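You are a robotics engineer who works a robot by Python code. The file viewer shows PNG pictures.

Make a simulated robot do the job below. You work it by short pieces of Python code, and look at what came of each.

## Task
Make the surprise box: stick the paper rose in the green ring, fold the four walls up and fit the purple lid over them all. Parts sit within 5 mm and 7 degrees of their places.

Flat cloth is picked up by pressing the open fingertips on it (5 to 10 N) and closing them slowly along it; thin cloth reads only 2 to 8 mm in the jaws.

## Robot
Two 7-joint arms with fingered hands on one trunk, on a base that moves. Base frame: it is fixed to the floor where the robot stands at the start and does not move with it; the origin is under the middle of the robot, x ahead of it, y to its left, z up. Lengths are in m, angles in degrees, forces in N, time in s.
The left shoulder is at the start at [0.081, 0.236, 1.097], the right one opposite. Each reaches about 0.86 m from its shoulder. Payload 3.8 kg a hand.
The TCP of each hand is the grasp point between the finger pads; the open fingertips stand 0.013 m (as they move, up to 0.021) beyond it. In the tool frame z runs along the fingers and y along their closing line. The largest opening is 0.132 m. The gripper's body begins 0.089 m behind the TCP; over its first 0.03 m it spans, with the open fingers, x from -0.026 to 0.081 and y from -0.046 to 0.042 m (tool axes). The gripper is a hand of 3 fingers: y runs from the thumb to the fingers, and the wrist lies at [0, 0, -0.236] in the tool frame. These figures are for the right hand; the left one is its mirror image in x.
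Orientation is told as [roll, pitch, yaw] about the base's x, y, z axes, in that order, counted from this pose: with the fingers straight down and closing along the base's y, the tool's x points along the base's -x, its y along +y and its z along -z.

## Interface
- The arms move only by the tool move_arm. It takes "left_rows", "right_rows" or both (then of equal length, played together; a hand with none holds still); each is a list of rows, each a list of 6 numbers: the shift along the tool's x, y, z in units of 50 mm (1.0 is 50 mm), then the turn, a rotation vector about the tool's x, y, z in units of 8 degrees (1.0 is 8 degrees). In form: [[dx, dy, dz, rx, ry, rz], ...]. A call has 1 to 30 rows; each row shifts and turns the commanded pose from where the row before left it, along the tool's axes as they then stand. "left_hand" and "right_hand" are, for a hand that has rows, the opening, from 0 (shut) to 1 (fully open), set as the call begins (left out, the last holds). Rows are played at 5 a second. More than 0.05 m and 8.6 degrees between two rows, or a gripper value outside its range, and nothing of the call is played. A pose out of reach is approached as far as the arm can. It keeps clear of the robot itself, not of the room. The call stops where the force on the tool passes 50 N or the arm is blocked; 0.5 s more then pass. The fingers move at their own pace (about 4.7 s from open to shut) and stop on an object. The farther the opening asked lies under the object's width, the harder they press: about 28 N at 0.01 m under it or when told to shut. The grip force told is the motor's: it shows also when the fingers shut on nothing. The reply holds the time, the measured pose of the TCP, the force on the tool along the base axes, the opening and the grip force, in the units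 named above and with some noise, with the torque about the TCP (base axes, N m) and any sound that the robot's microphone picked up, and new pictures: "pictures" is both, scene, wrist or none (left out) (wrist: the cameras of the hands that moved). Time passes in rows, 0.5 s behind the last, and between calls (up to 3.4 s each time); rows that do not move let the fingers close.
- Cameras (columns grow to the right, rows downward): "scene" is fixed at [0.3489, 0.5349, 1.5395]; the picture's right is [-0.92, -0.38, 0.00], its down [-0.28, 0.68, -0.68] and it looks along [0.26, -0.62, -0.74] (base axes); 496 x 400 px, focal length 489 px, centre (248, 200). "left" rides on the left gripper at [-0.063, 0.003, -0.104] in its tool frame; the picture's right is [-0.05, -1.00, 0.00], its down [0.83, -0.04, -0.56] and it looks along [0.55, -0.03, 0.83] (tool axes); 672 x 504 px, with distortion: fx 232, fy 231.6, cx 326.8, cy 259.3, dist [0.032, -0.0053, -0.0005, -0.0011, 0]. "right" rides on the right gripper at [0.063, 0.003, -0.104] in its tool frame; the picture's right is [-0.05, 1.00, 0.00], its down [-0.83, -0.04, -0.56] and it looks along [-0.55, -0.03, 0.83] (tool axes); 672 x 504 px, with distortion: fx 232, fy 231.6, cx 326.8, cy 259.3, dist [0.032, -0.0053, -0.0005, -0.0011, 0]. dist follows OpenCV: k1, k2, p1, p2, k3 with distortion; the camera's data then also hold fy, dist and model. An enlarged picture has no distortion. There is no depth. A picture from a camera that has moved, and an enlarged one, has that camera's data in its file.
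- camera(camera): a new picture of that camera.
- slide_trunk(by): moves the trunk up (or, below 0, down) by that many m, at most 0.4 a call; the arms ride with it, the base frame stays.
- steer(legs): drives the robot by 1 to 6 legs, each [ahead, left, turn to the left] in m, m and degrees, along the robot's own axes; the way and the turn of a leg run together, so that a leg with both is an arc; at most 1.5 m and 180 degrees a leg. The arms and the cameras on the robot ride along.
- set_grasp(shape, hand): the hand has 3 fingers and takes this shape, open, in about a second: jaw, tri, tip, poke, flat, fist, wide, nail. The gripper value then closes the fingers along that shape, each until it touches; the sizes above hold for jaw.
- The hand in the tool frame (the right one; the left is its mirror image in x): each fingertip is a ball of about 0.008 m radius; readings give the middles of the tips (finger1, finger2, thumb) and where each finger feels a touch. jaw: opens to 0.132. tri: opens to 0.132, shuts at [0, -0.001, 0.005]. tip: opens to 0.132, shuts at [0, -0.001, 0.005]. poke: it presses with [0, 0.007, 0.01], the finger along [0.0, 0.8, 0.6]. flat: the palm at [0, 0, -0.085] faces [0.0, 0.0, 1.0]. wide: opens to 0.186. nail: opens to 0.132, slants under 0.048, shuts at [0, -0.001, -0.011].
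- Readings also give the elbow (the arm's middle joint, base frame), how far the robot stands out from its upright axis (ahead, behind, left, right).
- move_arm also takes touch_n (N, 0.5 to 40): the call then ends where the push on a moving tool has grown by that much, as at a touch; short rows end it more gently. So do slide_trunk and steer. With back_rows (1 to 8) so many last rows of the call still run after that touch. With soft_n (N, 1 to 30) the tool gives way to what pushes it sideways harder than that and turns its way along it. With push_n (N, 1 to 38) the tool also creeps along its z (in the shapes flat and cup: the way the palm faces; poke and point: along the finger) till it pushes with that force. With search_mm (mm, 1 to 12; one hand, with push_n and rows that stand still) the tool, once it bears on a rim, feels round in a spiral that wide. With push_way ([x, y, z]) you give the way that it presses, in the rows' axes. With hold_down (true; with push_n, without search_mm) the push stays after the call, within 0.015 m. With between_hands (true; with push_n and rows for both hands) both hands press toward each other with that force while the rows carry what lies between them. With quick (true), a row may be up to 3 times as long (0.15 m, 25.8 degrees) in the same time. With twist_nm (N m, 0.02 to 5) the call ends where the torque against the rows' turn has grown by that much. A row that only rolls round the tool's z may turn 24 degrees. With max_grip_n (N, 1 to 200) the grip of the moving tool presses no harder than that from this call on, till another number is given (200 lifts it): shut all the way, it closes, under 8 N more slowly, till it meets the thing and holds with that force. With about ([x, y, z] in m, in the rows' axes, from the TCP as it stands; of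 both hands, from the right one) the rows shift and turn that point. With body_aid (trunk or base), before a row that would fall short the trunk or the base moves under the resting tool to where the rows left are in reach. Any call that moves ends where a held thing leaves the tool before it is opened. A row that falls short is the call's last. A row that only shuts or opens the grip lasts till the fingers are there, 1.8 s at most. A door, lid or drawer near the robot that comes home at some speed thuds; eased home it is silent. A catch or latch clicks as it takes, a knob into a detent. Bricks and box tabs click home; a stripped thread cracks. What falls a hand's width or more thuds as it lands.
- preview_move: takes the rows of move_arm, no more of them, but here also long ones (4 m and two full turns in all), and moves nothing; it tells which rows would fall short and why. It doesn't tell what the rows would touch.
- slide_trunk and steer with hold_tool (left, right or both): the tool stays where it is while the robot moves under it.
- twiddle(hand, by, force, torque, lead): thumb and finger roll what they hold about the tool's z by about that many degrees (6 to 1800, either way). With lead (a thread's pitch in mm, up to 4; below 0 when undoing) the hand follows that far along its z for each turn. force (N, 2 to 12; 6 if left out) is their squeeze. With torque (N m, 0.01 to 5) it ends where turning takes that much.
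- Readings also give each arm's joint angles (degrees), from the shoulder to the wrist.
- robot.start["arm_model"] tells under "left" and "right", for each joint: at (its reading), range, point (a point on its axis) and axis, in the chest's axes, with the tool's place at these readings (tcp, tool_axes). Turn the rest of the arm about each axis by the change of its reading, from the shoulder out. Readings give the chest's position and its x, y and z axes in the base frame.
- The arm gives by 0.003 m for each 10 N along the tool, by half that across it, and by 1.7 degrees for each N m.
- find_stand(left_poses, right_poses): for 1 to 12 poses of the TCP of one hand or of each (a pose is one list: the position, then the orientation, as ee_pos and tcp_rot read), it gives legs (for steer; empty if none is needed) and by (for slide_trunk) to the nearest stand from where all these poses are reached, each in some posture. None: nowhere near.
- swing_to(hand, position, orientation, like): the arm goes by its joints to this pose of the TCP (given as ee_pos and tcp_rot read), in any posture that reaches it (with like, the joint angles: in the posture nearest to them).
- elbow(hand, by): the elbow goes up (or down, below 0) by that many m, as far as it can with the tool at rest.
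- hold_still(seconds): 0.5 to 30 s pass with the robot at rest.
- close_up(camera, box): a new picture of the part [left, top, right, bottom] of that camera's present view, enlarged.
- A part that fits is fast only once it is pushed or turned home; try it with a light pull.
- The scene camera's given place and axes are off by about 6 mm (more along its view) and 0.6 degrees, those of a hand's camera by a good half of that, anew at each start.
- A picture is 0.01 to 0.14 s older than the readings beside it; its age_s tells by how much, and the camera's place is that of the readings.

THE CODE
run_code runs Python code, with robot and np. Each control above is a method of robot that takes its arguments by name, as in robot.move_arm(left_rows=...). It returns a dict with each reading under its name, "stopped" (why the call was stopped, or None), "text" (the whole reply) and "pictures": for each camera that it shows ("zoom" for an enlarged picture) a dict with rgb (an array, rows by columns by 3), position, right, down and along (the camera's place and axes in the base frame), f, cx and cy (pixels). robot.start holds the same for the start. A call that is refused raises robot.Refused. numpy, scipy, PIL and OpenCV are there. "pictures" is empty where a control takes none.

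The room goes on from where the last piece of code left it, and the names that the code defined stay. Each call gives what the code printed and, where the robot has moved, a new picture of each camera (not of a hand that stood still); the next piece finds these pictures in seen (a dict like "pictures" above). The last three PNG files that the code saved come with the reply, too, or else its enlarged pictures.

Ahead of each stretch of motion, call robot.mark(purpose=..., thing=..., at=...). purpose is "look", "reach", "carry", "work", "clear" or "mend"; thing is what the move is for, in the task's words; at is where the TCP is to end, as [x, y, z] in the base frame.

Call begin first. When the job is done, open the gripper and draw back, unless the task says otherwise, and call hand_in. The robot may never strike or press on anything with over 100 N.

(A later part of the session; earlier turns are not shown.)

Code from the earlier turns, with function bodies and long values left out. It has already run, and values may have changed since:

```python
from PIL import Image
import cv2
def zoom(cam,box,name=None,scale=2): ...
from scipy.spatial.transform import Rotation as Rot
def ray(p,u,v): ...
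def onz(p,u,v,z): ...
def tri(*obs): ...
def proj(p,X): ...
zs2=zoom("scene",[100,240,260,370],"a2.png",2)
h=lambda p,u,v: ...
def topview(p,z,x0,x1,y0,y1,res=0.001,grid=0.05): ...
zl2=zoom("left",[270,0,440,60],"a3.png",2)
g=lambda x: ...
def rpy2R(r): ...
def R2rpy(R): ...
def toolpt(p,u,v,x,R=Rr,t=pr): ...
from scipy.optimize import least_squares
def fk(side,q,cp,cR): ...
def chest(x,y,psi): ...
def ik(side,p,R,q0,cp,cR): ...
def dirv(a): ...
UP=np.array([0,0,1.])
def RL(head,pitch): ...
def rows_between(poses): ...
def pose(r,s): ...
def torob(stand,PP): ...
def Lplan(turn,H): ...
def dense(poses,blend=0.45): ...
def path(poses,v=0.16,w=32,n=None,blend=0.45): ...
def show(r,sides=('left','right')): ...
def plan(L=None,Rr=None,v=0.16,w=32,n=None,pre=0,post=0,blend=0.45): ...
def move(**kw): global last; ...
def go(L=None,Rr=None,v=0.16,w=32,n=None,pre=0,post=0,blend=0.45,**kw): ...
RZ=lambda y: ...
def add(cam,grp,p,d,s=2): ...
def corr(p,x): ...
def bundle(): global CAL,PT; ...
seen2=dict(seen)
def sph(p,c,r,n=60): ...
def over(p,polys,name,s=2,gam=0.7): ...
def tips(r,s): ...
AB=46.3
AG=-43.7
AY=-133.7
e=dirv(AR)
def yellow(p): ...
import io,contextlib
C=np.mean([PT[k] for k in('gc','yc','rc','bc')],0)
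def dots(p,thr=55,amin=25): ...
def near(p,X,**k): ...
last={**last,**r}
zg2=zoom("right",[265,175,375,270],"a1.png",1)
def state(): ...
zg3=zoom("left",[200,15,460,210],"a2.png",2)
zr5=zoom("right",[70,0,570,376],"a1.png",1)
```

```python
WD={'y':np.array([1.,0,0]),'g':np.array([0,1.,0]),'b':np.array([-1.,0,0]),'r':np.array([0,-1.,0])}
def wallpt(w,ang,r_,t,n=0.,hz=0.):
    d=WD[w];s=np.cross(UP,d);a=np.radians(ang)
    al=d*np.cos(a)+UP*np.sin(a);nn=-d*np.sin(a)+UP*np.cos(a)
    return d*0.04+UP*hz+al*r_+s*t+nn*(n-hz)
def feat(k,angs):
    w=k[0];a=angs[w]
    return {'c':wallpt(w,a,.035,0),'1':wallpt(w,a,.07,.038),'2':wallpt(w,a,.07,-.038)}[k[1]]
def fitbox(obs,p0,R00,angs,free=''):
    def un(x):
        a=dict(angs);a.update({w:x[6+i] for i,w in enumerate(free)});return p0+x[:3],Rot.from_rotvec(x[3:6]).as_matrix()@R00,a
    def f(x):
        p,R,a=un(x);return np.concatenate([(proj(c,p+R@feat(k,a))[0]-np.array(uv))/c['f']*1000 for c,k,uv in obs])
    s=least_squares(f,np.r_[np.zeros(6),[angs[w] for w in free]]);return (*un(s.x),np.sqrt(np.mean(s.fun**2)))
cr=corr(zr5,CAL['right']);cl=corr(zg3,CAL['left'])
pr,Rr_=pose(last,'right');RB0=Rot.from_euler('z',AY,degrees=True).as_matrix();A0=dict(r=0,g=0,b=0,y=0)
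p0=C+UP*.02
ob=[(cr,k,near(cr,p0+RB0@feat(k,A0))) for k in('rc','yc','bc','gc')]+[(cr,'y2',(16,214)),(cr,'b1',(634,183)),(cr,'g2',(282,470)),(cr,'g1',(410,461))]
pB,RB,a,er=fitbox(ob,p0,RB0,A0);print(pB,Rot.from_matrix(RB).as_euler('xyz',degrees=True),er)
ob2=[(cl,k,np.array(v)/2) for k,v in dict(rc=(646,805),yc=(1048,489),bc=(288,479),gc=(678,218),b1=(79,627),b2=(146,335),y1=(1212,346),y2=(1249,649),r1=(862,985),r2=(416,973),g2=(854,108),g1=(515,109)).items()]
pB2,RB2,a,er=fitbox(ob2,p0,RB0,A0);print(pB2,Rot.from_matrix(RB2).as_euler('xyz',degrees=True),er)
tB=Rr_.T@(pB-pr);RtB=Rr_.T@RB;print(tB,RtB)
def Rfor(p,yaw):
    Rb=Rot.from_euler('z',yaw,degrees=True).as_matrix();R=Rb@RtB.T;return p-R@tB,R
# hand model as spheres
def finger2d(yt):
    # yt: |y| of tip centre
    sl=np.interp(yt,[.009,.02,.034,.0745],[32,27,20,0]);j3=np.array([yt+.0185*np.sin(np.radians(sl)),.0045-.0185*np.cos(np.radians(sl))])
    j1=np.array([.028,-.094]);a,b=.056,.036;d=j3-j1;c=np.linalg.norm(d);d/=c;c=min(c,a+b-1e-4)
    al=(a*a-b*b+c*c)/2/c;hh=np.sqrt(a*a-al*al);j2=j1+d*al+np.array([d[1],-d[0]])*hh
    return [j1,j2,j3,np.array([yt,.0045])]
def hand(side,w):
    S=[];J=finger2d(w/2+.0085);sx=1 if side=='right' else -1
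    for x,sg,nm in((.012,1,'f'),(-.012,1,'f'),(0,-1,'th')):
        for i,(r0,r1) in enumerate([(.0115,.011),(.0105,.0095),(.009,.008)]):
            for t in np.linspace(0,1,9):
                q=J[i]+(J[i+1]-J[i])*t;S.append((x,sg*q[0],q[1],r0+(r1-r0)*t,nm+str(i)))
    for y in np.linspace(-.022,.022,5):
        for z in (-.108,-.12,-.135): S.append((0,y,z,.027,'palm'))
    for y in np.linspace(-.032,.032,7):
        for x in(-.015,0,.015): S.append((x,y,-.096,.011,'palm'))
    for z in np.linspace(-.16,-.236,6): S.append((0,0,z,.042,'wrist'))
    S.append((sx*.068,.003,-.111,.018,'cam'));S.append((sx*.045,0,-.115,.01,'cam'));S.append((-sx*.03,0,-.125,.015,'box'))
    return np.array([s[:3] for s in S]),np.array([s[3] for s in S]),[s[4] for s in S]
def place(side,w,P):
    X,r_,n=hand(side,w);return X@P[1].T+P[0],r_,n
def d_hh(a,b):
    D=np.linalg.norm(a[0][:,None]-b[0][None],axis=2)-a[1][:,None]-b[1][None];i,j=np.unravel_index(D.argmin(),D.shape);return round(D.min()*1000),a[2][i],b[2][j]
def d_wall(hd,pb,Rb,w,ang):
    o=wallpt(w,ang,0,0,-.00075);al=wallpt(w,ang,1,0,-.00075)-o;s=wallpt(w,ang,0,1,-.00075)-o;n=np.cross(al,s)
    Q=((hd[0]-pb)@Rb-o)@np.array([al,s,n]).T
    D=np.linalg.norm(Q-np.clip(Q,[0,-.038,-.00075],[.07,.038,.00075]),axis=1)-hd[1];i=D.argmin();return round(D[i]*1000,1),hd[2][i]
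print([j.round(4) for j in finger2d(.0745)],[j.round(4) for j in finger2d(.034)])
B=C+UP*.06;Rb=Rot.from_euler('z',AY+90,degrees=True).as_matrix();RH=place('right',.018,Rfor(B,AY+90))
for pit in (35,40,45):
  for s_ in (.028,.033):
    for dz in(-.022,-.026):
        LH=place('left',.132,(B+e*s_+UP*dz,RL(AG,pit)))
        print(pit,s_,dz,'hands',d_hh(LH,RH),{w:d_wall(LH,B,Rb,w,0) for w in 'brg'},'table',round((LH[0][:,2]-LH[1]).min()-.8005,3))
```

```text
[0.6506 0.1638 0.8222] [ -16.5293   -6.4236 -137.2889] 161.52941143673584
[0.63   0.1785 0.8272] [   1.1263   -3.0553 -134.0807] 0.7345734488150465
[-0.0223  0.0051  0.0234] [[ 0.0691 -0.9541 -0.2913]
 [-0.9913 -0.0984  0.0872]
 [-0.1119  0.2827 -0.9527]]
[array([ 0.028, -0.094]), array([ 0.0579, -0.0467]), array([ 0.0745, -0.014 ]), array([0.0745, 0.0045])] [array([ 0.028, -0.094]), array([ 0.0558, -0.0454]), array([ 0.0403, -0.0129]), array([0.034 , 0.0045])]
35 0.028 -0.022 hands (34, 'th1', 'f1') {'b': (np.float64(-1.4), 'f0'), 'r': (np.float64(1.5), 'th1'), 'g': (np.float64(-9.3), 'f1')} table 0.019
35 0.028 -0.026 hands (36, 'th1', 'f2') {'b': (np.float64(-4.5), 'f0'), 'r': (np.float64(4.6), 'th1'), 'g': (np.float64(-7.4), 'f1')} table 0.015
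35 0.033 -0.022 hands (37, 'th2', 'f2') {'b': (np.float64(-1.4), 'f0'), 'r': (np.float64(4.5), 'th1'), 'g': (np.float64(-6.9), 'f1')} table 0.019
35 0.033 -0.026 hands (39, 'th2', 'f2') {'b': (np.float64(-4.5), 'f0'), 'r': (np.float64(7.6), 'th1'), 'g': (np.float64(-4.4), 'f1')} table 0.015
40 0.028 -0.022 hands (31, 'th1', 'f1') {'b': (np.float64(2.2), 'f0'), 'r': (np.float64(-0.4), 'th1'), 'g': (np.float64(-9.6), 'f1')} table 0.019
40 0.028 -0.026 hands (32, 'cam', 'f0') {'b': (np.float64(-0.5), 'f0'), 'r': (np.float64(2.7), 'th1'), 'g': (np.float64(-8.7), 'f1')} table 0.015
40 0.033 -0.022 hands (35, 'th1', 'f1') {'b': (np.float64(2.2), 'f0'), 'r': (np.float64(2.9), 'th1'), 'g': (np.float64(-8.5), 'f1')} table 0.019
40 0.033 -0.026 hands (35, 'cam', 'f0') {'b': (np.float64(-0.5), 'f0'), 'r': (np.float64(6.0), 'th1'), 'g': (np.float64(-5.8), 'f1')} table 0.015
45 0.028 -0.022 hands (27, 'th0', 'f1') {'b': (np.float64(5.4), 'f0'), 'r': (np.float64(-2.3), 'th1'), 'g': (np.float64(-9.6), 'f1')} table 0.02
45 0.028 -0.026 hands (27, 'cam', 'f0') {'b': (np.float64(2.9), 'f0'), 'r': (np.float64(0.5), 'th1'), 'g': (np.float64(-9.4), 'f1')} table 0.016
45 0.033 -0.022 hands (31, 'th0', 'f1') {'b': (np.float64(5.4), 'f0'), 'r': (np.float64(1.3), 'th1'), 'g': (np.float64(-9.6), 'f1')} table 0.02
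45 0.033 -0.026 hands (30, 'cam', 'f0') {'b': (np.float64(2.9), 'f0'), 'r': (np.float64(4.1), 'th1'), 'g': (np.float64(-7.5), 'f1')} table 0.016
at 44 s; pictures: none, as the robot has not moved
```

```python
ob=[(cr,k,v) for k,v in dict(rc=(324.5,61),yc=(156.5,307.5),bc=(513,286.5),gc=(344,424),y2=(16,214),b1=(634,183),g2=(282,470),g1=(410,461)).items()]
pB,RB,a,er=fitbox(ob,p0,RB0,A0);print(pB,Rot.from_matrix(RB).as_euler('xyz',degrees=True),er)
pB3,RB3,a,er=fitbox(ob+ob2,p0,RB0,A0,'rgby');print(pB3,Rot.from_matrix(RB3).as_euler('xyz',degrees=True),a,er)
tB=Rr_.T@(pB-pr);RtB=Rr_.T@RB;print(tB)
RH=place('right',.018,Rfor(B,AY+90));lat=dirv(AB)
def LP(B,s,l,dz,pit,roll=0,yaw=0): return (B+e*s+lat*l+UP*dz,Rot.from_rotvec(np.radians(roll)*e).as_matrix()@RL(AG+yaw,pit))
from scipy.optimize import differential_evolution
HL=hand('left',.132)
def ev(x,ov):
    P=LP(B,*x);LH=(HL[0]@P[1].T+P[0],HL[1],HL[2])
    d=[d_wall(LH,B,Rb,w,0)[0] for w in 'brg']
    t=[(P[0]+P[1]@np.array(q)-B)@e for q in([-.012,.0745,.0045],[0,-.0745,.0045])]
    return d,[round((0.038-k)*1000,1) for k in t],d_hh(LH,RH)[0],round(((LH[0][:,2]-LH[1]).min()-B[2])*1000)
for ov in (6,10):
  for pm in (45,55):
    def cost(x):
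        d,t,hh,tb=ev(x,ov);return -min(min(d),hh-8)+2*sum(max(0,ov-k) for k in t)
    s=differential_evolution(cost,[(.01,.05),(-.01,.01),(-.05,-.01),(20,pm),(-15,15),(-8,8)],seed=0,maxiter=40,popsize=10,polish=False)
    print(ov,pm,s.x,ev(s.x,ov))
```

```text
[0.63   0.1783 0.8266] [   1.2033   -3.0101 -134.1413] 1.4943523011734543
[0.6301 0.1783 0.8262] [   1.6221   -3.2625 -134.137 ] {'r': np.float64(1.2251585064111328), 'g': np.float64(-0.27255638967354184), 'b': np.float64(1.054209105199449), 'y': np.float64(0.32792146163037594)} 1.1307941682067202
[0.0027 0.0016 0.019 ]
6 45 [  0.0361   0.0001  -0.0121  44.8512 -14.1002   5.7037] ([np.float64(14.3), np.float64(3.9), np.float64(3.5)], [np.float64(6.0), np.float64(12.4)], 17, -41)
6 55 [  0.039   -0.0014  -0.01    48.8948 -14.9231   3.8477] ([np.float64(18.0), np.float64(5.5), np.float64(4.1)], [np.float64(6.0), np.float64(7.0)], 13, -40)
10 45 [ 0.0351  0.0077 -0.0285 42.4979  3.7615  3.0919] ([np.float64(2.3), np.float64(2.3), np.float64(2.3)], [np.float64(10.3), np.float64(10.2)], 11, -53)
10 55 [ 0.0337 -0.0053 -0.0105 28.2983 -8.7912  2.8791] ([np.float64(1.7), np.float64(4.5), np.float64(1.3)], [np.float64(10.2), np.float64(12.0)], 30, -32)
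at 44 s; pictures: none, as the robot has not moved
```

```python
def ev(x):
    P=LP(B,*x);LH=(HL[0]@P[1].T+P[0],HL[1],HL[2])
    d=[d_wall(LH,B,Rb,w,0) for w in 'brg']
    T_=[P[0]+P[1]@np.array(q)-B for q in([-.012,.0745,.0045],[0,-.0745,.0045])]
    return d,[round((0.038-k@e)*1000,1) for k in T_],d_hh(LH,RH),round(((LH[0][:,2]-LH[1]).min()-B[2])*1000),[round(k[2]*1000,1) for k in T_]
for ov in (3,6):
  for pm in (35,42,50):
    def cost(x):
        d,t,hh,tb,zz=ev(x);return -min(d[0][0]-1,d[1][0],d[2][0],hh[0]-8)+2*sum(max(0,ov-k) for k in t)+2*sum(max(0,z+9) for z in zz)
    s=differential_evolution(cost,[(.02,.05),(-.01,.01),(-.04,-.01),(20,pm),(-12,12),(-8,8)],seed=0,maxiter=60,popsize=10,polish=False)
    print(ov,pm,s.x,ev(s.x))
```

```text
3 35 [ 0.0419  0.0093 -0.0201 34.9865  3.9338  2.5696] ([(np.float64(3.8), 'f0'), (np.float64(2.8), 'th2'), (np.float64(3.0), 'f2')], [np.float64(3.3), np.float64(3.1)], (33, 'cam', 'f0'), -46, [np.float64(-18.0), np.float64(-17.6)])
3 42 [ 0.0422  0.0077 -0.024  41.9092  3.5914  3.0047] ([(np.float64(5.2), 'th0'), (np.float64(4.2), 'th1'), (np.float64(4.3), 'f1')], [np.float64(3.2), np.float64(3.0)], (20, 'cam', 'f0'), -49, [np.float64(-22.8), np.float64(-22.3)])
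3 50 [ 0.0423  0.0067 -0.026  45.5641  3.2066  3.2865] ([(np.float64(5.8), 'f0'), (np.float64(4.8), 'th1'), (np.float64(4.8), 'f1')], [np.float64(3.1), np.float64(3.1)], (13, 'cam', 'f0'), -50, [np.float64(-25.0), np.float64(-25.1)])
6 35 [ 0.0387  0.0095 -0.0216 34.9676  4.3763  2.2827] ([(np.float64(2.7), 'th0'), (np.float64(1.7), 'th1'), (np.float64(2.0), 'f1')], [np.float64(6.9), np.float64(6.0)], (29, 'cam', 'f0'), -48, [np.float64(-20.1), np.float64(-18.5)])
6 42 [ 0.0393  0.0078 -0.0253 41.745   3.422   3.0636] ([(np.float64(4.2), 'th0'), (np.float64(3.2), 'th1'), (np.float64(3.1), 'f1')], [np.float64(6.1), np.float64(6.0)], (17, 'cam', 'f0'), -50, [np.float64(-23.8), np.float64(-23.8)])
6 50 [ 0.0394  0.0072 -0.0268 44.0702  3.3348  3.2196] ([(np.float64(4.5), 'f0'), (np.float64(3.7), 'th1'), (np.float64(3.5), 'f1')], [np.float64(6.0), np.float64(6.0)], (12, 'cam', 'f0'), -51, [np.float64(-25.7), np.float64(-25.6)])
at 44 s; pictures: none, as the robot has not moved
```

```python
B=np.array([0.6305,0.1775,0.859])
P=Rfor(B,AY+90);print(P[0],R2rpy(P[1]))
robot.mark(purpose="carry",thing="box card, by the paper rose",at=list(map(float,P[0])))
r=go(Rr=[P],w=28)
zr5=zoom("right",[70,0,570,376],"a1.png",1);print([d for d in dots(zr5) if 100<d[1]<1100])
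zg3=zoom("left",[180,0,480,200],"a2.png",2)
```

```text
[0.6345 0.178  0.8779] [ 3.0274  1.159  47.1403]
t 48.6 stopped: None
right [0.6346, 0.1761, 0.8785] [2.9, 1.5, 47.0] F [0.2, 0.0, -0.5] M [0.01, -0.01, 0.03] w 0.0162 g 11.8 
   tips [[0.0126, 0.0182, 0.0048], [-0.0123, 0.0141, 0.005], [-0.0006, -0.0127, 0.0019]] q [105.9, 34.5, -63.6, 73.0, 86.7, -96.7, -58.9] el [0.5565, -0.1094, 1.0794]
   right_touch : [[0.0067, 0.0162, 0.0126], [-0.0062, 0.0117, 0.0138], [0.0014, -0.0084, 0.006]]
   right joints allow a turn about the tool's z of : [230.0, -110.0]
[((np.float64(323.76), np.float64(62.16)), np.int32(866)), ((np.float64(513.68), np.float64(286.31)), np.int32(274)), ((np.float64(158.24), np.float64(308.5)), np.int32(303)), ((np.float64(23.19), np.float64(425.64)), np.int32(339)), ((np.float64(345.34), np.float64(424.19)), np.int32(123)), ((np.float64(5.62), np.float64(471.92)), np.int32(330)), ((np.float64(338.06), np.float64(502.14)), np.int32(138))]
at 49 s; pictures: scene, right, a1.png, a2.png
```

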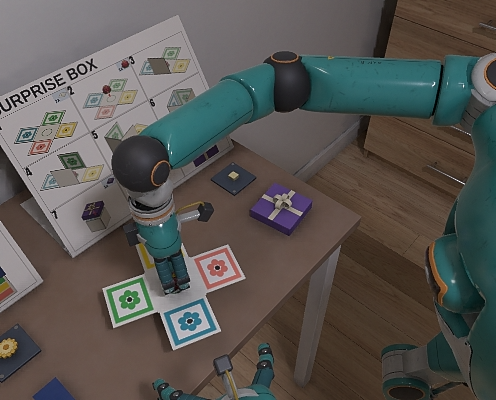

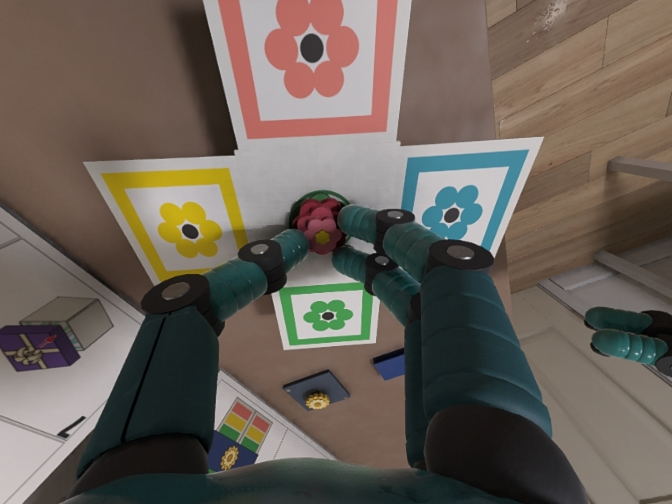

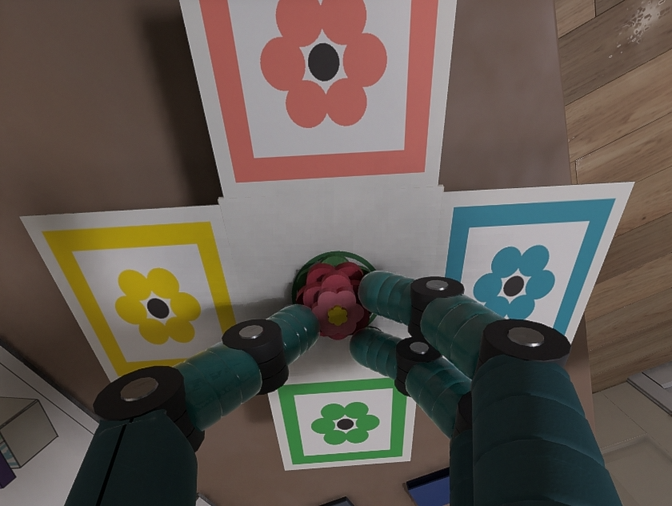

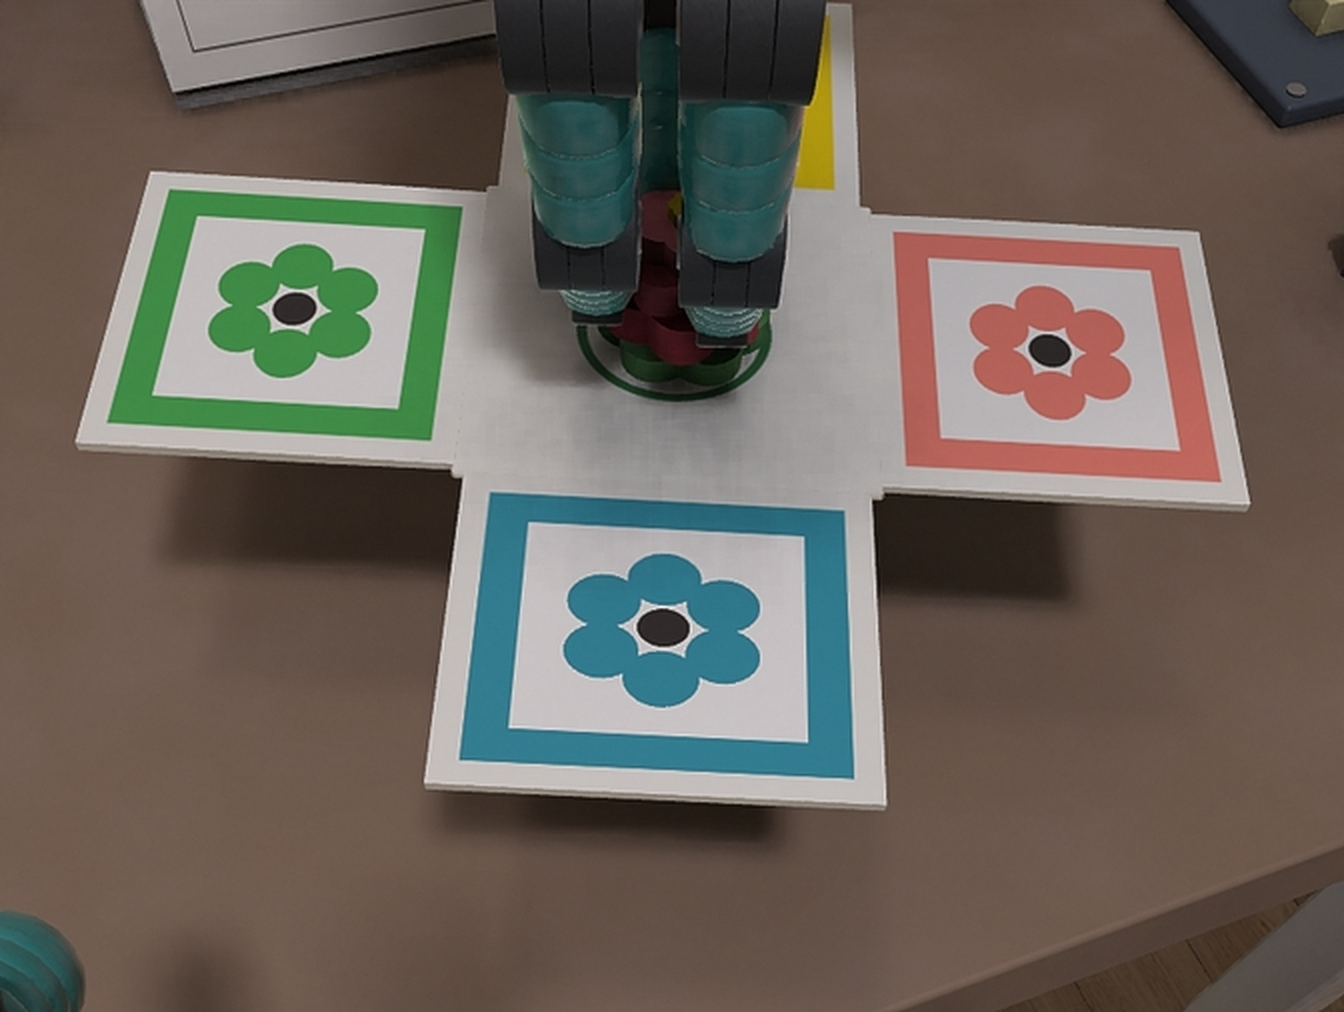

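```python
cl=corr(zg3,CAL['left'])
ob2=[(cl,k,np.array(v)/2) for k,v in dict(bc=(663,627),rc=(1050,351),gc=(294,309),g1=(76,443),g2=(151,171),r1=(1199,231),r2=(1250,505),b1=(887,805),b2=(424,784),y2=(852,4)).items()]
pB,RB,a,er=fitbox(ob2,B,Rb,A0);print(pB,Rot.from_matrix(RB).as_euler('xyz',degrees=True),er)
def LPb(pB,RB,Rnom,*x):
    D=RB@Rnom.T;p,R=LP(np.zeros(3),*x);return pB+D@p,D@R
def wall_angle(LH,pb,Rb_,w,a0=0):
    for a in np.arange(a0,120,1.):
        if d_wall(LH,pb,Rb_,w,a)[0]>=0: return a
RH=place('right',.017,pose(last,'right'))
IN=[LPb(pB,RB,Rb,.075,.0078,-.024,42,3.4,3),LPb(pB,RB,Rb,.039,.0078,-.0253,42,3.4,3)]
UPP=[LPb(pB,RB,Rb,.036,.006,-.005,38,3.4,2),LPb(pB,RB,Rb,.028,.001,.03,26,2,0)]
ang=dict(A0)
for P in path([pose(last,'left')]+IN,v=.08)+path(IN[-1:]+UPP,v=.03):
    LH=place('left',.132,P)
    d={w:d_wall(LH,pB,RB,w,ang[w]) for w in 'brg'}
    for w in 'rg': ang[w]=wall_angle(LH,pB,RB,w,ang[w])
    print(round((P[0]-pB)@e,3),round(P[0][2]-pB[2],3),{k:(float(v[0]),v[1]) for k,v in d.items()},ang['r'],ang['g'],d_hh(LH,RH),round((LH[0][:,2]-LH[1]).min()-.8005,3))
for w_ in (.1,.09,.082,.076,.07):
    LH=place('left',w_,P)
    for w in 'rg': ang[w]=wall_angle(LH,pB,RB,w,ang[w])
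    print(w_,ang,d_hh(LH,RH),[d_wall(RH,pB,RB,w,ang[w]) for w in 'rg'])
```

```text
[0.6304 0.1772 0.8588] [ -0.1757   0.0323 -43.4921] 1.2281575256693884
0.178 0.031 {'b': (67.8, 'f2'), 'r': (131.4, 'th2'), 'g': (126.3, 'f2')} 0.0 0.0 (121, 'f2', 'f0') 0.069
0.173 0.028 {'b': (62.7, 'f2'), 'r': (125.5, 'th2'), 'g': (120.5, 'f2')} 0.0 0.0 (118, 'f2', 'f0') 0.066
0.162 0.022 {'b': (53.1, 'f2'), 'r': (113.7, 'th2'), 'g': (109.0, 'f2')} 0.0 0.0 (111, 'f2', 'f0') 0.06
0.149 0.015 {'b': (42.7, 'f2'), 'r': (99.1, 'th2'), 'g': (94.7, 'f2')} 0.0 0.0 (103, 'f2', 'f0') 0.052
0.135 0.008 {'b': (33.4, 'th2'), 'r': (84.7, 'th2'), 'g': (80.7, 'f2')} 0.0 0.0 (97, 'f2', 'f0') 0.045
0.122 0.001 {'b': (26.4, 'th2'), 'r': (70.6, 'th2'), 'g': (67.1, 'f2')} 0.0 0.0 (93, 'f2', 'f0') 0.037
0.109 -0.006 {'b': (23.3, 'th1'), 'r': (57.0, 'th2'), 'g': (54.1, 'f2')} 0.0 0.0 (89, 'f2', 'f1') 0.029
0.095 -0.013 {'b': (15.3, 'th1'), 'r': (44.2, 'th2'), 'g': (42.1, 'f2')} 0.0 0.0 (76, 'cam', 'f0') 0.022
0.082 -0.02 {'b': (8.7, 'th1'), 'r': (32.8, 'th2'), 'g': (31.7, 'f2')} 0.0 0.0 (60, 'cam', 'f0') 0.014
0.067 -0.024 {'b': (5.2, 'th0'), 'r': (22.5, 'th2'), 'g': (22.1, 'f2')} 0.0 0.0 (44, 'cam', 'f0') 0.01
0.053 -0.025 {'b': (4.5, 'th0'), 'r': (13.1, 'th2'), 'g': (12.9, 'f2')} 0.0 0.0 (31, 'cam', 'f0') 0.009
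0.044 -0.025 {'b': (4.3, 'th0'), 'r': (6.2, 'th1'), 'g': (6.0, 'f1')} 0.0 0.0 (22, 'cam', 'f0') 0.009
0.039 -0.025 {'b': (4.2, 'th0'), 'r': (3.0, 'th1'), 'g': (2.8, 'f1')} 0.0 0.0 (17, 'cam', 'f0') 0.009
0.039 -0.025 {'b': (4.2, 'th0'), 'r': (3.0, 'th1'), 'g': (2.8, 'f1')} 0.0 0.0 (17, 'cam', 'f0') 0.009
0.039 -0.023 {'b': (5.6, 'f0'), 'r': (1.3, 'th1'), 'g': (0.9, 'f1')} 0.0 0.0 (19, 'cam', 'f0') 0.011
0.038 -0.019 {'b': (7.8, 'f0'), 'r': (-1.5, 'th1'), 'g': (-2.4, 'f1')} 6.0 6.0 (21, 'cam', 'f0') 0.015
0.037 -0.013 {'b': (10.6, 'f0'), 'r': (-3.5, 'th2'), 'g': (-3.7, 'f2')} 18.0 14.0 (24, 'cam', 'f0') 0.021
0.036 -0.008 {'b': (13.3, 'f0'), 'r': (-3.3, 'th2'), 'g': (-4.3, 'f1')} 29.0 23.0 (26, 'cam', 'palm') 0.026
0.035 -0.002 {'b': (16.0, 'f0'), 'r': (-2.8, 'th2'), 'g': (-4.4, 'f1')} 37.0 32.0 (27, 'cam', 'palm') 0.032
0.034 0.003 {'b': (18.4, 'f0'), 'r': (-2.8, 'th2'), 'g': (-3.8, 'f1')} 44.0 40.0 (29, 'cam', 'palm') 0.037
0.033 0.009 {'b': (21.0, 'f0'), 'r': (-2.5, 'th1'), 'g': (-3.9, 'f1')} 50.0 47.0 (31, 'cam', 'palm') 0.043
0.032 0.014 {'b': (23.5, 'f0'), 'r': (-2.0, 'th1'), 'g': (-3.9, 'f1')} 54.0 54.0 (32, 'f0', 'f0') 0.048
0.03 0.02 {'b': (26.3, 'f0'), 'r': (-1.8, 'th1'), 'g': (-2.9, 'f1')} 58.0 59.0 (31, 'f0', 'f0') 0.054
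0.029 0.025 {'b': (29.2, 'f1'), 'r': (-1.1, 'th1'), 'g': (-2.7, 'f1')} 60.0 63.0 (30, 'f0', 'f0') 0.059
0.028 0.028 {'b': (31.0, 'f1'), 'r': (-1.0, 'th1'), 'g': (-1.8, 'f1')} 62.0 66.0 (29, 'f0', 'f0') 0.063
0.028 0.03 {'b': (32.0, 'f1'), 'r': (-0.3, 'th1'), 'g': (-0.3, 'f1')} 63.0 67.0 (29, 'f0', 'f0') 0.065
0.1 {'r': np.float64(77.0), 'g': np.float64(77.0), 'b': 0, 'y': 0} (28, 'f2', 'f1') [(np.float64(24.8), 'f2'), (np.float64(21.0), 'f2')]
0.09 {'r': np.float64(85.0), 'g': np.float64(82.0), 'b': 0, 'y': 0} (23, 'f2', 'f1') [(np.float64(23.2), 'f2'), (np.float64(20.1), 'f2')]
0.082 {'r': np.float64(92.0), 'g': np.float64(88.0), 'b': 0, 'y': 0} (19, 'f2', 'f1') [(np.float64(17.4), 'f0'), (np.float64(16.5), 'f0')]
0.076 {'r': np.float64(98.0), 'g': np.float64(100.0), 'b': 0, 'y': 0} (16, 'f2', 'f1') [(np.float64(10.1), 'f0'), (np.float64(1.9), 'f0')]
0.07 {'r': np.float64(104.0), 'g': np.float64(112.0), 'b': 0, 'y': 0} (13, 'f2', 'f1') [(np.float64(3.0), 'f0'), (np.float64(-8.9), 'f1')]
at 49 s; pictures: none, as the robot has not moved
```

```python
robot.mark(purpose="reach",thing="red and green walls",at=list(map(float,IN[-1][0])))
print(IN[-1][0],R2rpy(IN[-1][1]))
r=go(L=IN,v=.07)
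zr5=zoom("right",[70,0,570,376]);print([d for d in dots(zr5) if 100<d[1]<1100])
zs5=zoom("scene",[90,215,270,360],"a1.png",2)
```

```text
[0.6074 0.2096 0.8335] [ -5.303  -47.658  -36.5595]
t 51.4 stopped: None
left [0.6073, 0.2111, 0.8326] [-4.8, -47.7, -36.6] F [0.2, 0.1, -0.7] M [0.01, 0.0, 0.01] w 0.1321 g 0.1 
   tips [[-0.0127, 0.074, 0.0049], [0.012, 0.0737, 0.005], [0.0003, -0.0751, 0.0047]] q [65.8, 49.3, -40.8, 110.1, -117.3, 55.3, -83.9] el [0.2548, 0.5183, 0.935]
   right_touch : [[0.0069, 0.0153, 0.0128], [-0.0067, 0.0111, 0.0143], [0.0003, -0.0072, 0.0055]]
   left joints allow a turn about the tool's z of : [170.0, -310.0]
[((np.float64(323.77), np.float64(62.1)), np.int32(863)), ((np.float64(513.86), np.float64(286.04)), np.int32(311)), ((np.float64(158.17), np.float64(308.53)), np.int32(304)), ((np.float64(26.26), np.float64(414.28)), np.int32(204)), ((np.float64(423.7), np.float64(422.38)), np.int32(326)), ((np.float64(345.34), np.float64(424.19)), np.int32(123)), ((np.float64(17.89), np.float64(450.62)), np.int32(104)), ((np.float64(5.61), np.float64(471.54)), np.int32(273)), ((np.float64(338.08), np.float64(502.22)), np.int32(132))]
at 51 s; pictures: scene, left, a1.png
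```

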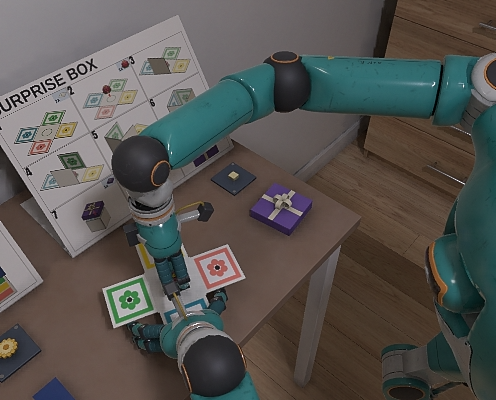

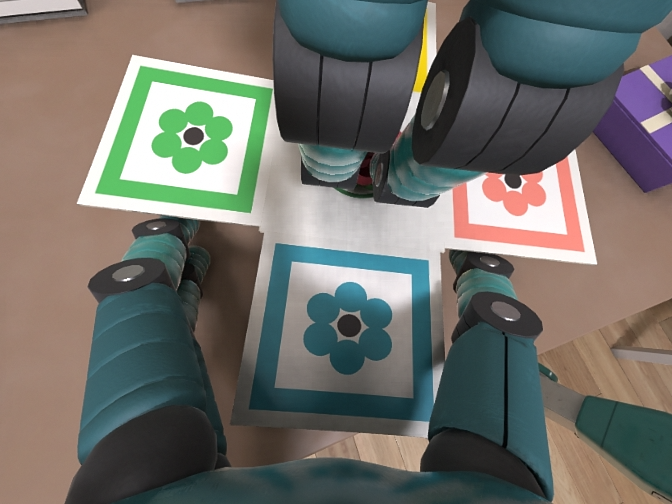

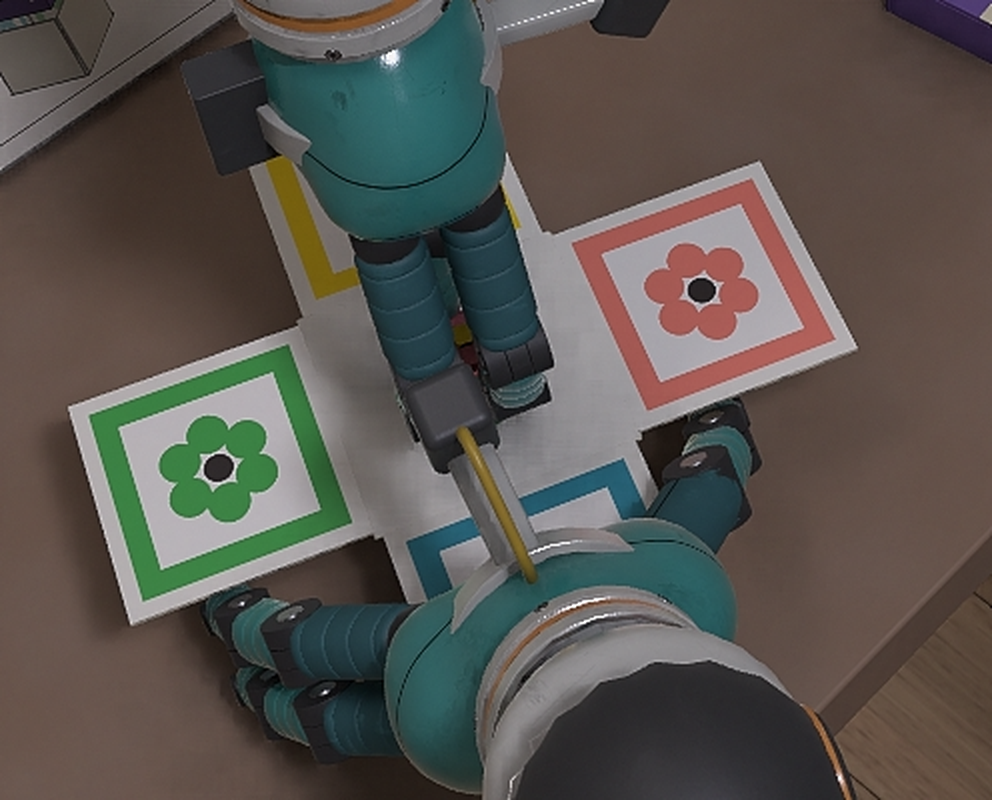

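```python
robot.mark(purpose="work",thing="red and green walls",at=list(map(float,UPP[-1][0])))
r=go(L=[LPb(pB,RB,Rb,.035,.005,-.005,38,3.4,2)],v=.022,touch_n=3)
zr5=zoom("right",[70,0,570,376],"a1.png",1);print([d for d in dots(zr5) if 100<d[1]<1100])
```

```text
t 53.4 stopped: None
left [0.609, 0.2059, 0.8541] [-5.8, -51.7, -37.3] F [0.1, 0.6, 0.3] M [-0.03, 0.03, -0.01] w 0.1321 g 0.1 
   tips [[-0.0127, 0.074, 0.0049], [0.012, 0.0737, 0.005], [0.0003, -0.0751, 0.0047]] q [65.3, 50.0, -39.0, 111.2, -114.9, 52.6, -85.9] el [0.2496, 0.5223, 0.938]
   right_touch : [[0.007, 0.0162, 0.0135], [-0.0064, 0.0118, 0.0149], [0.0007, -0.0071, 0.0062]]
   left joints allow a turn about the tool's z of : [170.0, -310.0]
[((np.float64(408.8), np.float64(64.29)), np.int32(556)), ((np.float64(277.05), np.float64(95.63)), np.int32(367)), ((np.float64(667.23), np.float64(122.28)), np.int32(129)), ((np.float64(375.97), np.float64(167.48)), np.int32(864)), ((np.float64(609.66), np.float64(153.14)), np.int32(220)), ((np.float64(427.91), np.float64(255.77)), np.int32(183)), ((np.float64(287.88), np.float64(278.84)), np.int32(316)), ((np.float64(163.48), np.float64(269.96)), np.int32(175)), ((np.float64(30.44), np.float64(386.31)), np.int32(105)), ((np.float64(370.48), np.float64(375.98)), np.int32(124)), ((np.float64(22.83), np.float64(425.08)), np.int32(421)), ((np.float64(5.41), np.float64(472.16)), np.int32(325)), ((np.float64(338.12), np.float64(502.24)), np.int32(147))]
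at 53 s; pictures: scene, left, a1.png
```

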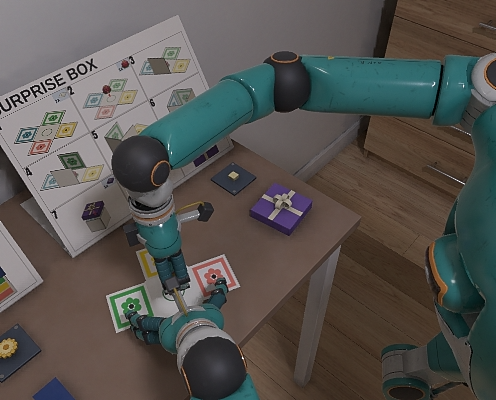

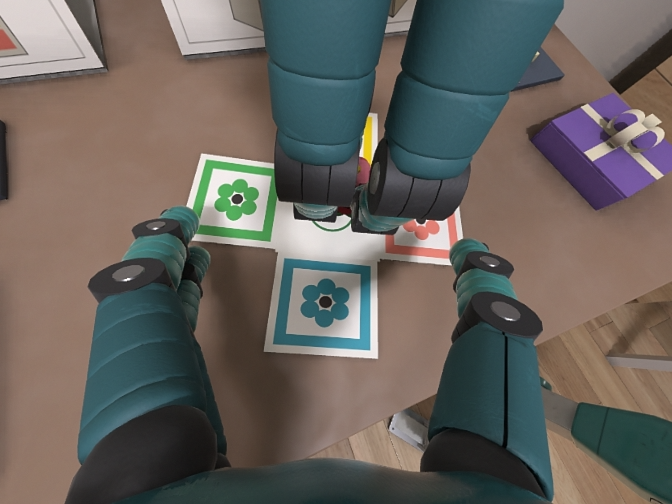

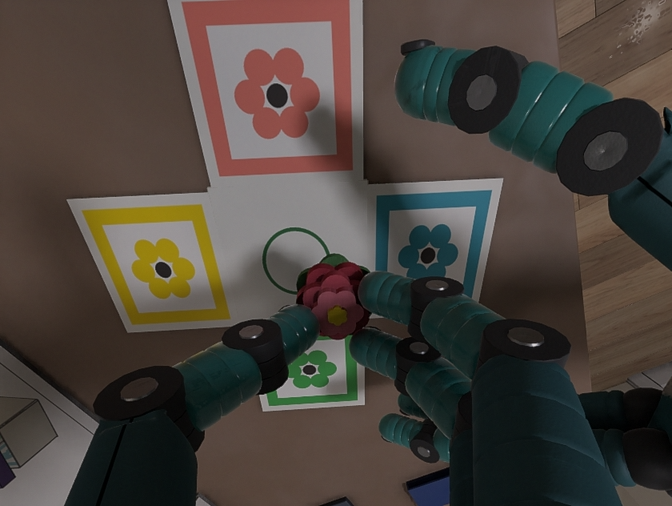

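```python
print([l for l in r['text'].split('\n') if 'sound' in l or 'heard' in l])
zn=zoom("right",[355,15,455,110],"a1.png",2)
zg3=zoom("left",[165,105,485,365],"a2.png",2)
zg2=zoom("right",[265,175,375,270],"a3.png",1)
cr=corr(zr5,CAL['right'])
ob=[(cr,k,v) for k,v in dict(rc=(277.05,95.6),yc=(163.5,270),bc=(427.9,255.8),gc=(310,370),y2=(66,200),y1=(127,333),b1=(503,178),g2=(263,411),g1=(365,405)).items()]
pB,RB,a,er=fitbox(ob,C,Rb,A0);print(pB,Rot.from_matrix(RB).as_euler('xyz',degrees=True),er)
```

```text
[]
[0.6481 0.1647 0.8033] [  0.3945   0.0498 -43.7042] 0.7921057404279664
at 53 s; pictures: a1.png, a2.png, a3.png
```

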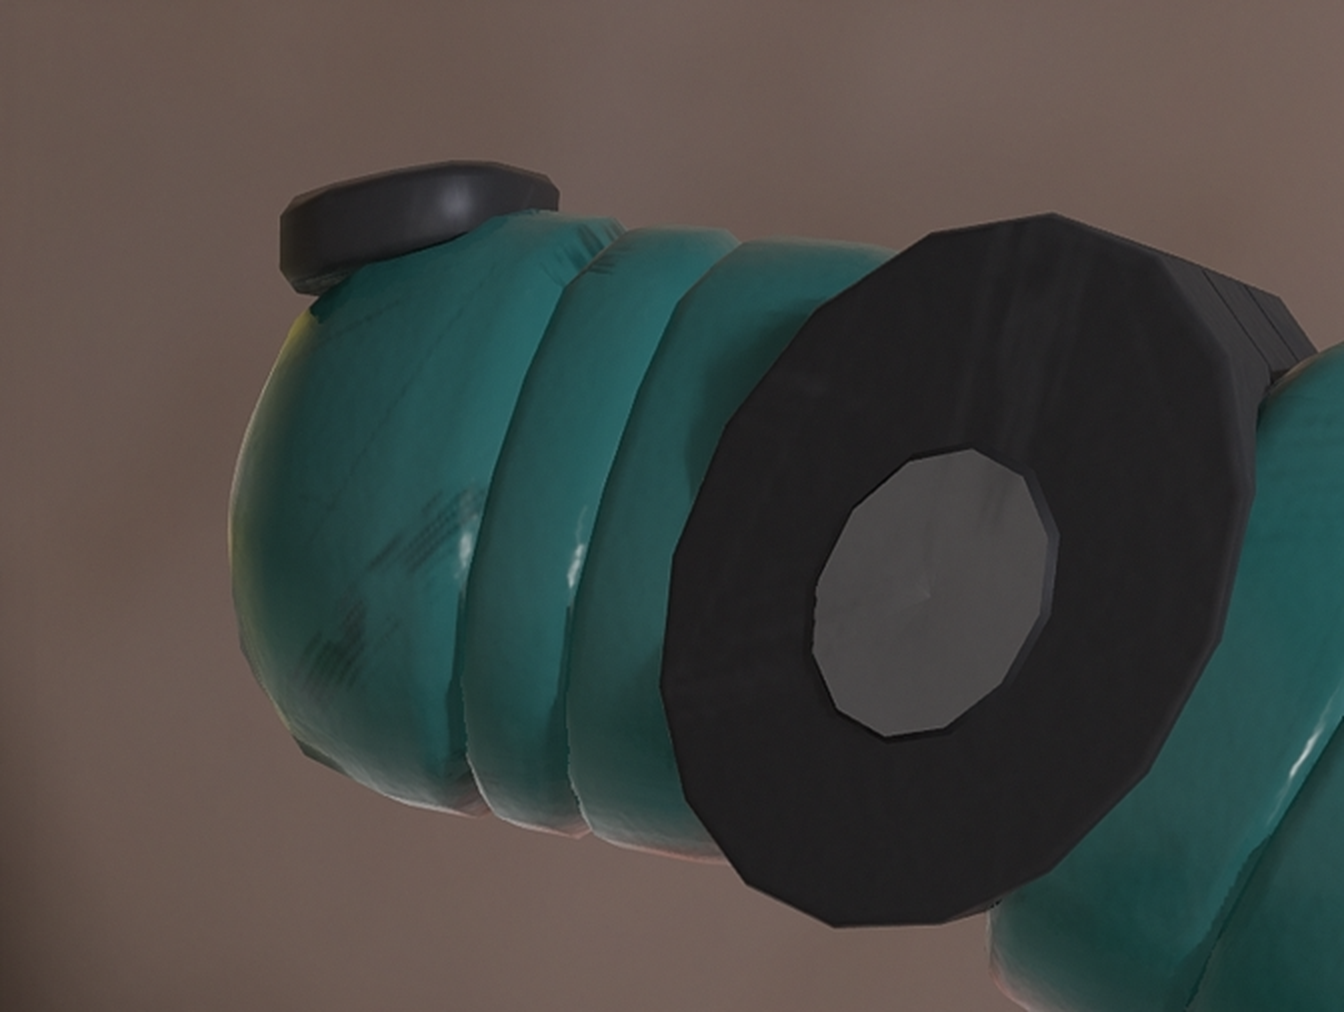

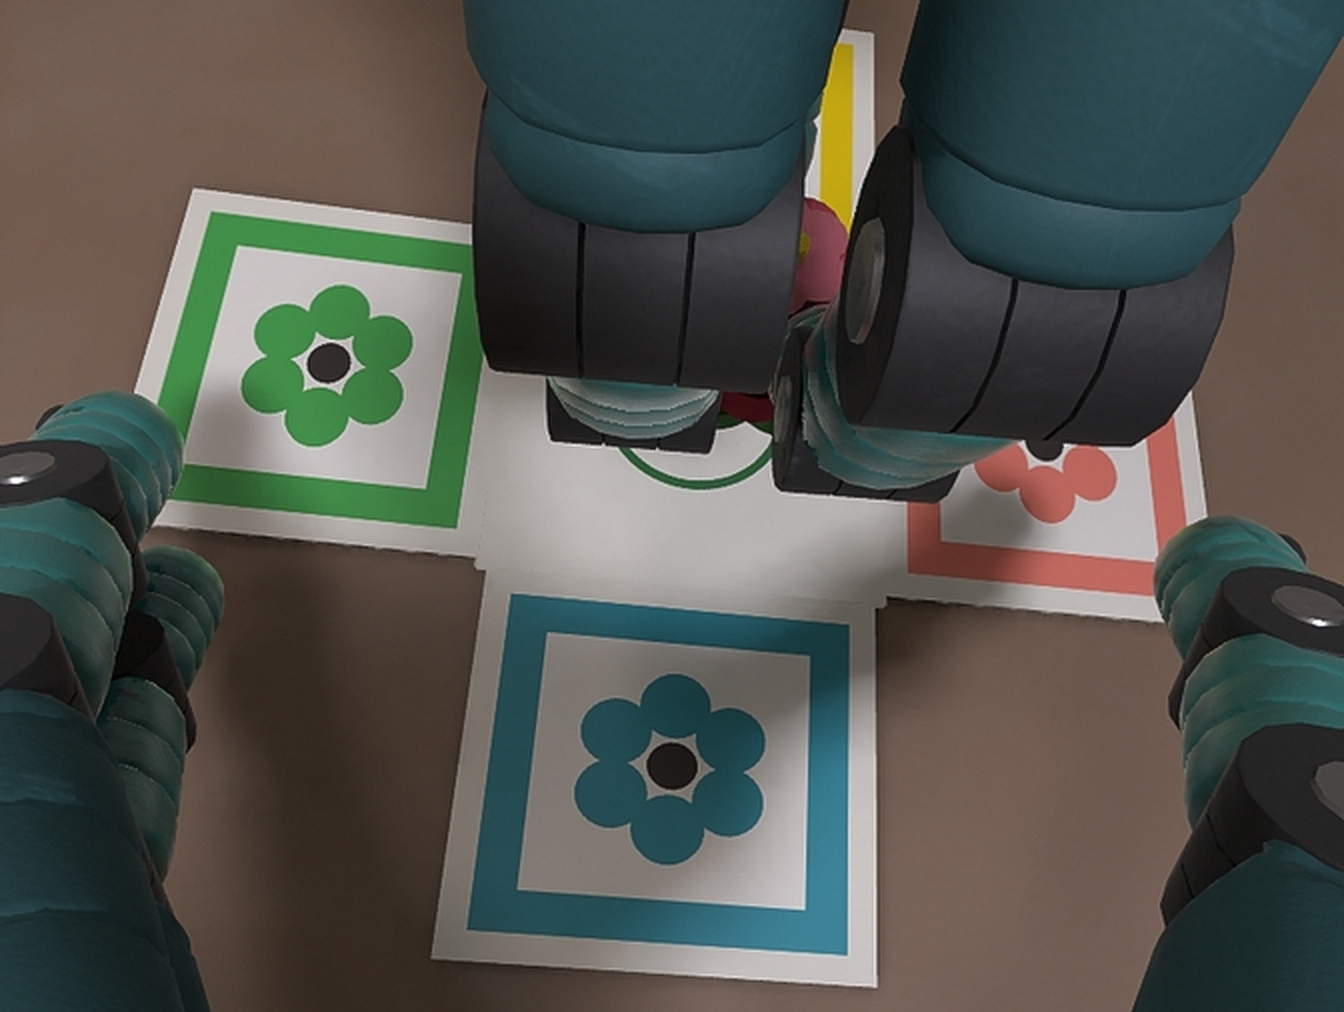

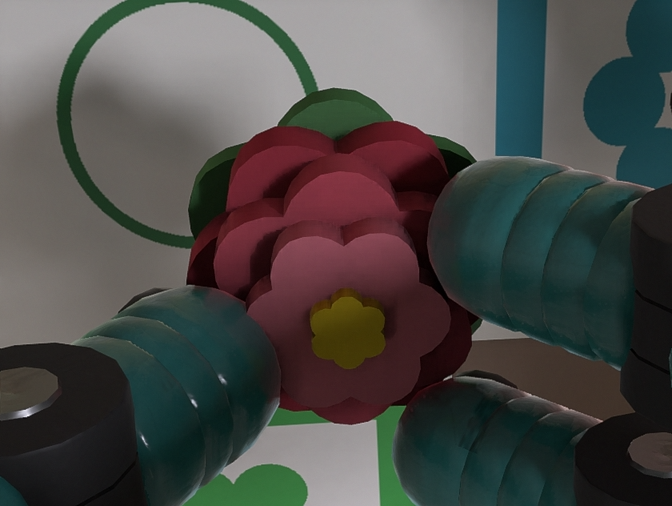

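```python
W={k:onz(c,*v,0.802) for c,k,v in ob};C2=np.mean([W[k] for k in('rc','yc','bc','gc')],0);print(C2)
cs=corr(zs2,CAL['scene']);cl2=corr(zl2,CAL['left'])
# edge of the table top (start of the rounding / lower edge)
for c,uvs in ((cs,[(990/2,503/2),(680/2,797/2)]),(cl2,[(0,160/2),(600/2,482/2),(1340/2,876/2)])):
    for u,v in uvs:
        X=onz(c,u,v,0.8003);print(X,X@dirv(-19))
ze=zoom("scene",[225,205,370,345],"a1.png",2)
tv=topview(corr(seen2['scene'],CAL['scene']),0.8005,0.38,0.62,-0.15,0.35,res=0.0005,grid=0)
for y in np.arange(-.12,.34,.04):
    x=(0.4035+y*0.32557)/0.94552;cv2.circle(tv,(int((0.35-y)/.0005),int((0.62-x)/.0005)),2,(255,255,0),-1)
Image.fromarray(g(tv)).save('a2.png')
```

```text
[0.6484 0.165  0.802 ]
[0.4859 0.1593 0.8003] 0.4075974413897667
[0.5282 0.2652 0.8003] 0.4130535465040064
[0.5181 0.2513 0.8003] 0.40802757695010977
[0.4928 0.1795 0.8003] 0.4074732745529319
[0.4565 0.0756 0.8003] 0.4069692457180593
at 53 s; pictures: a1.png, a2.png
```

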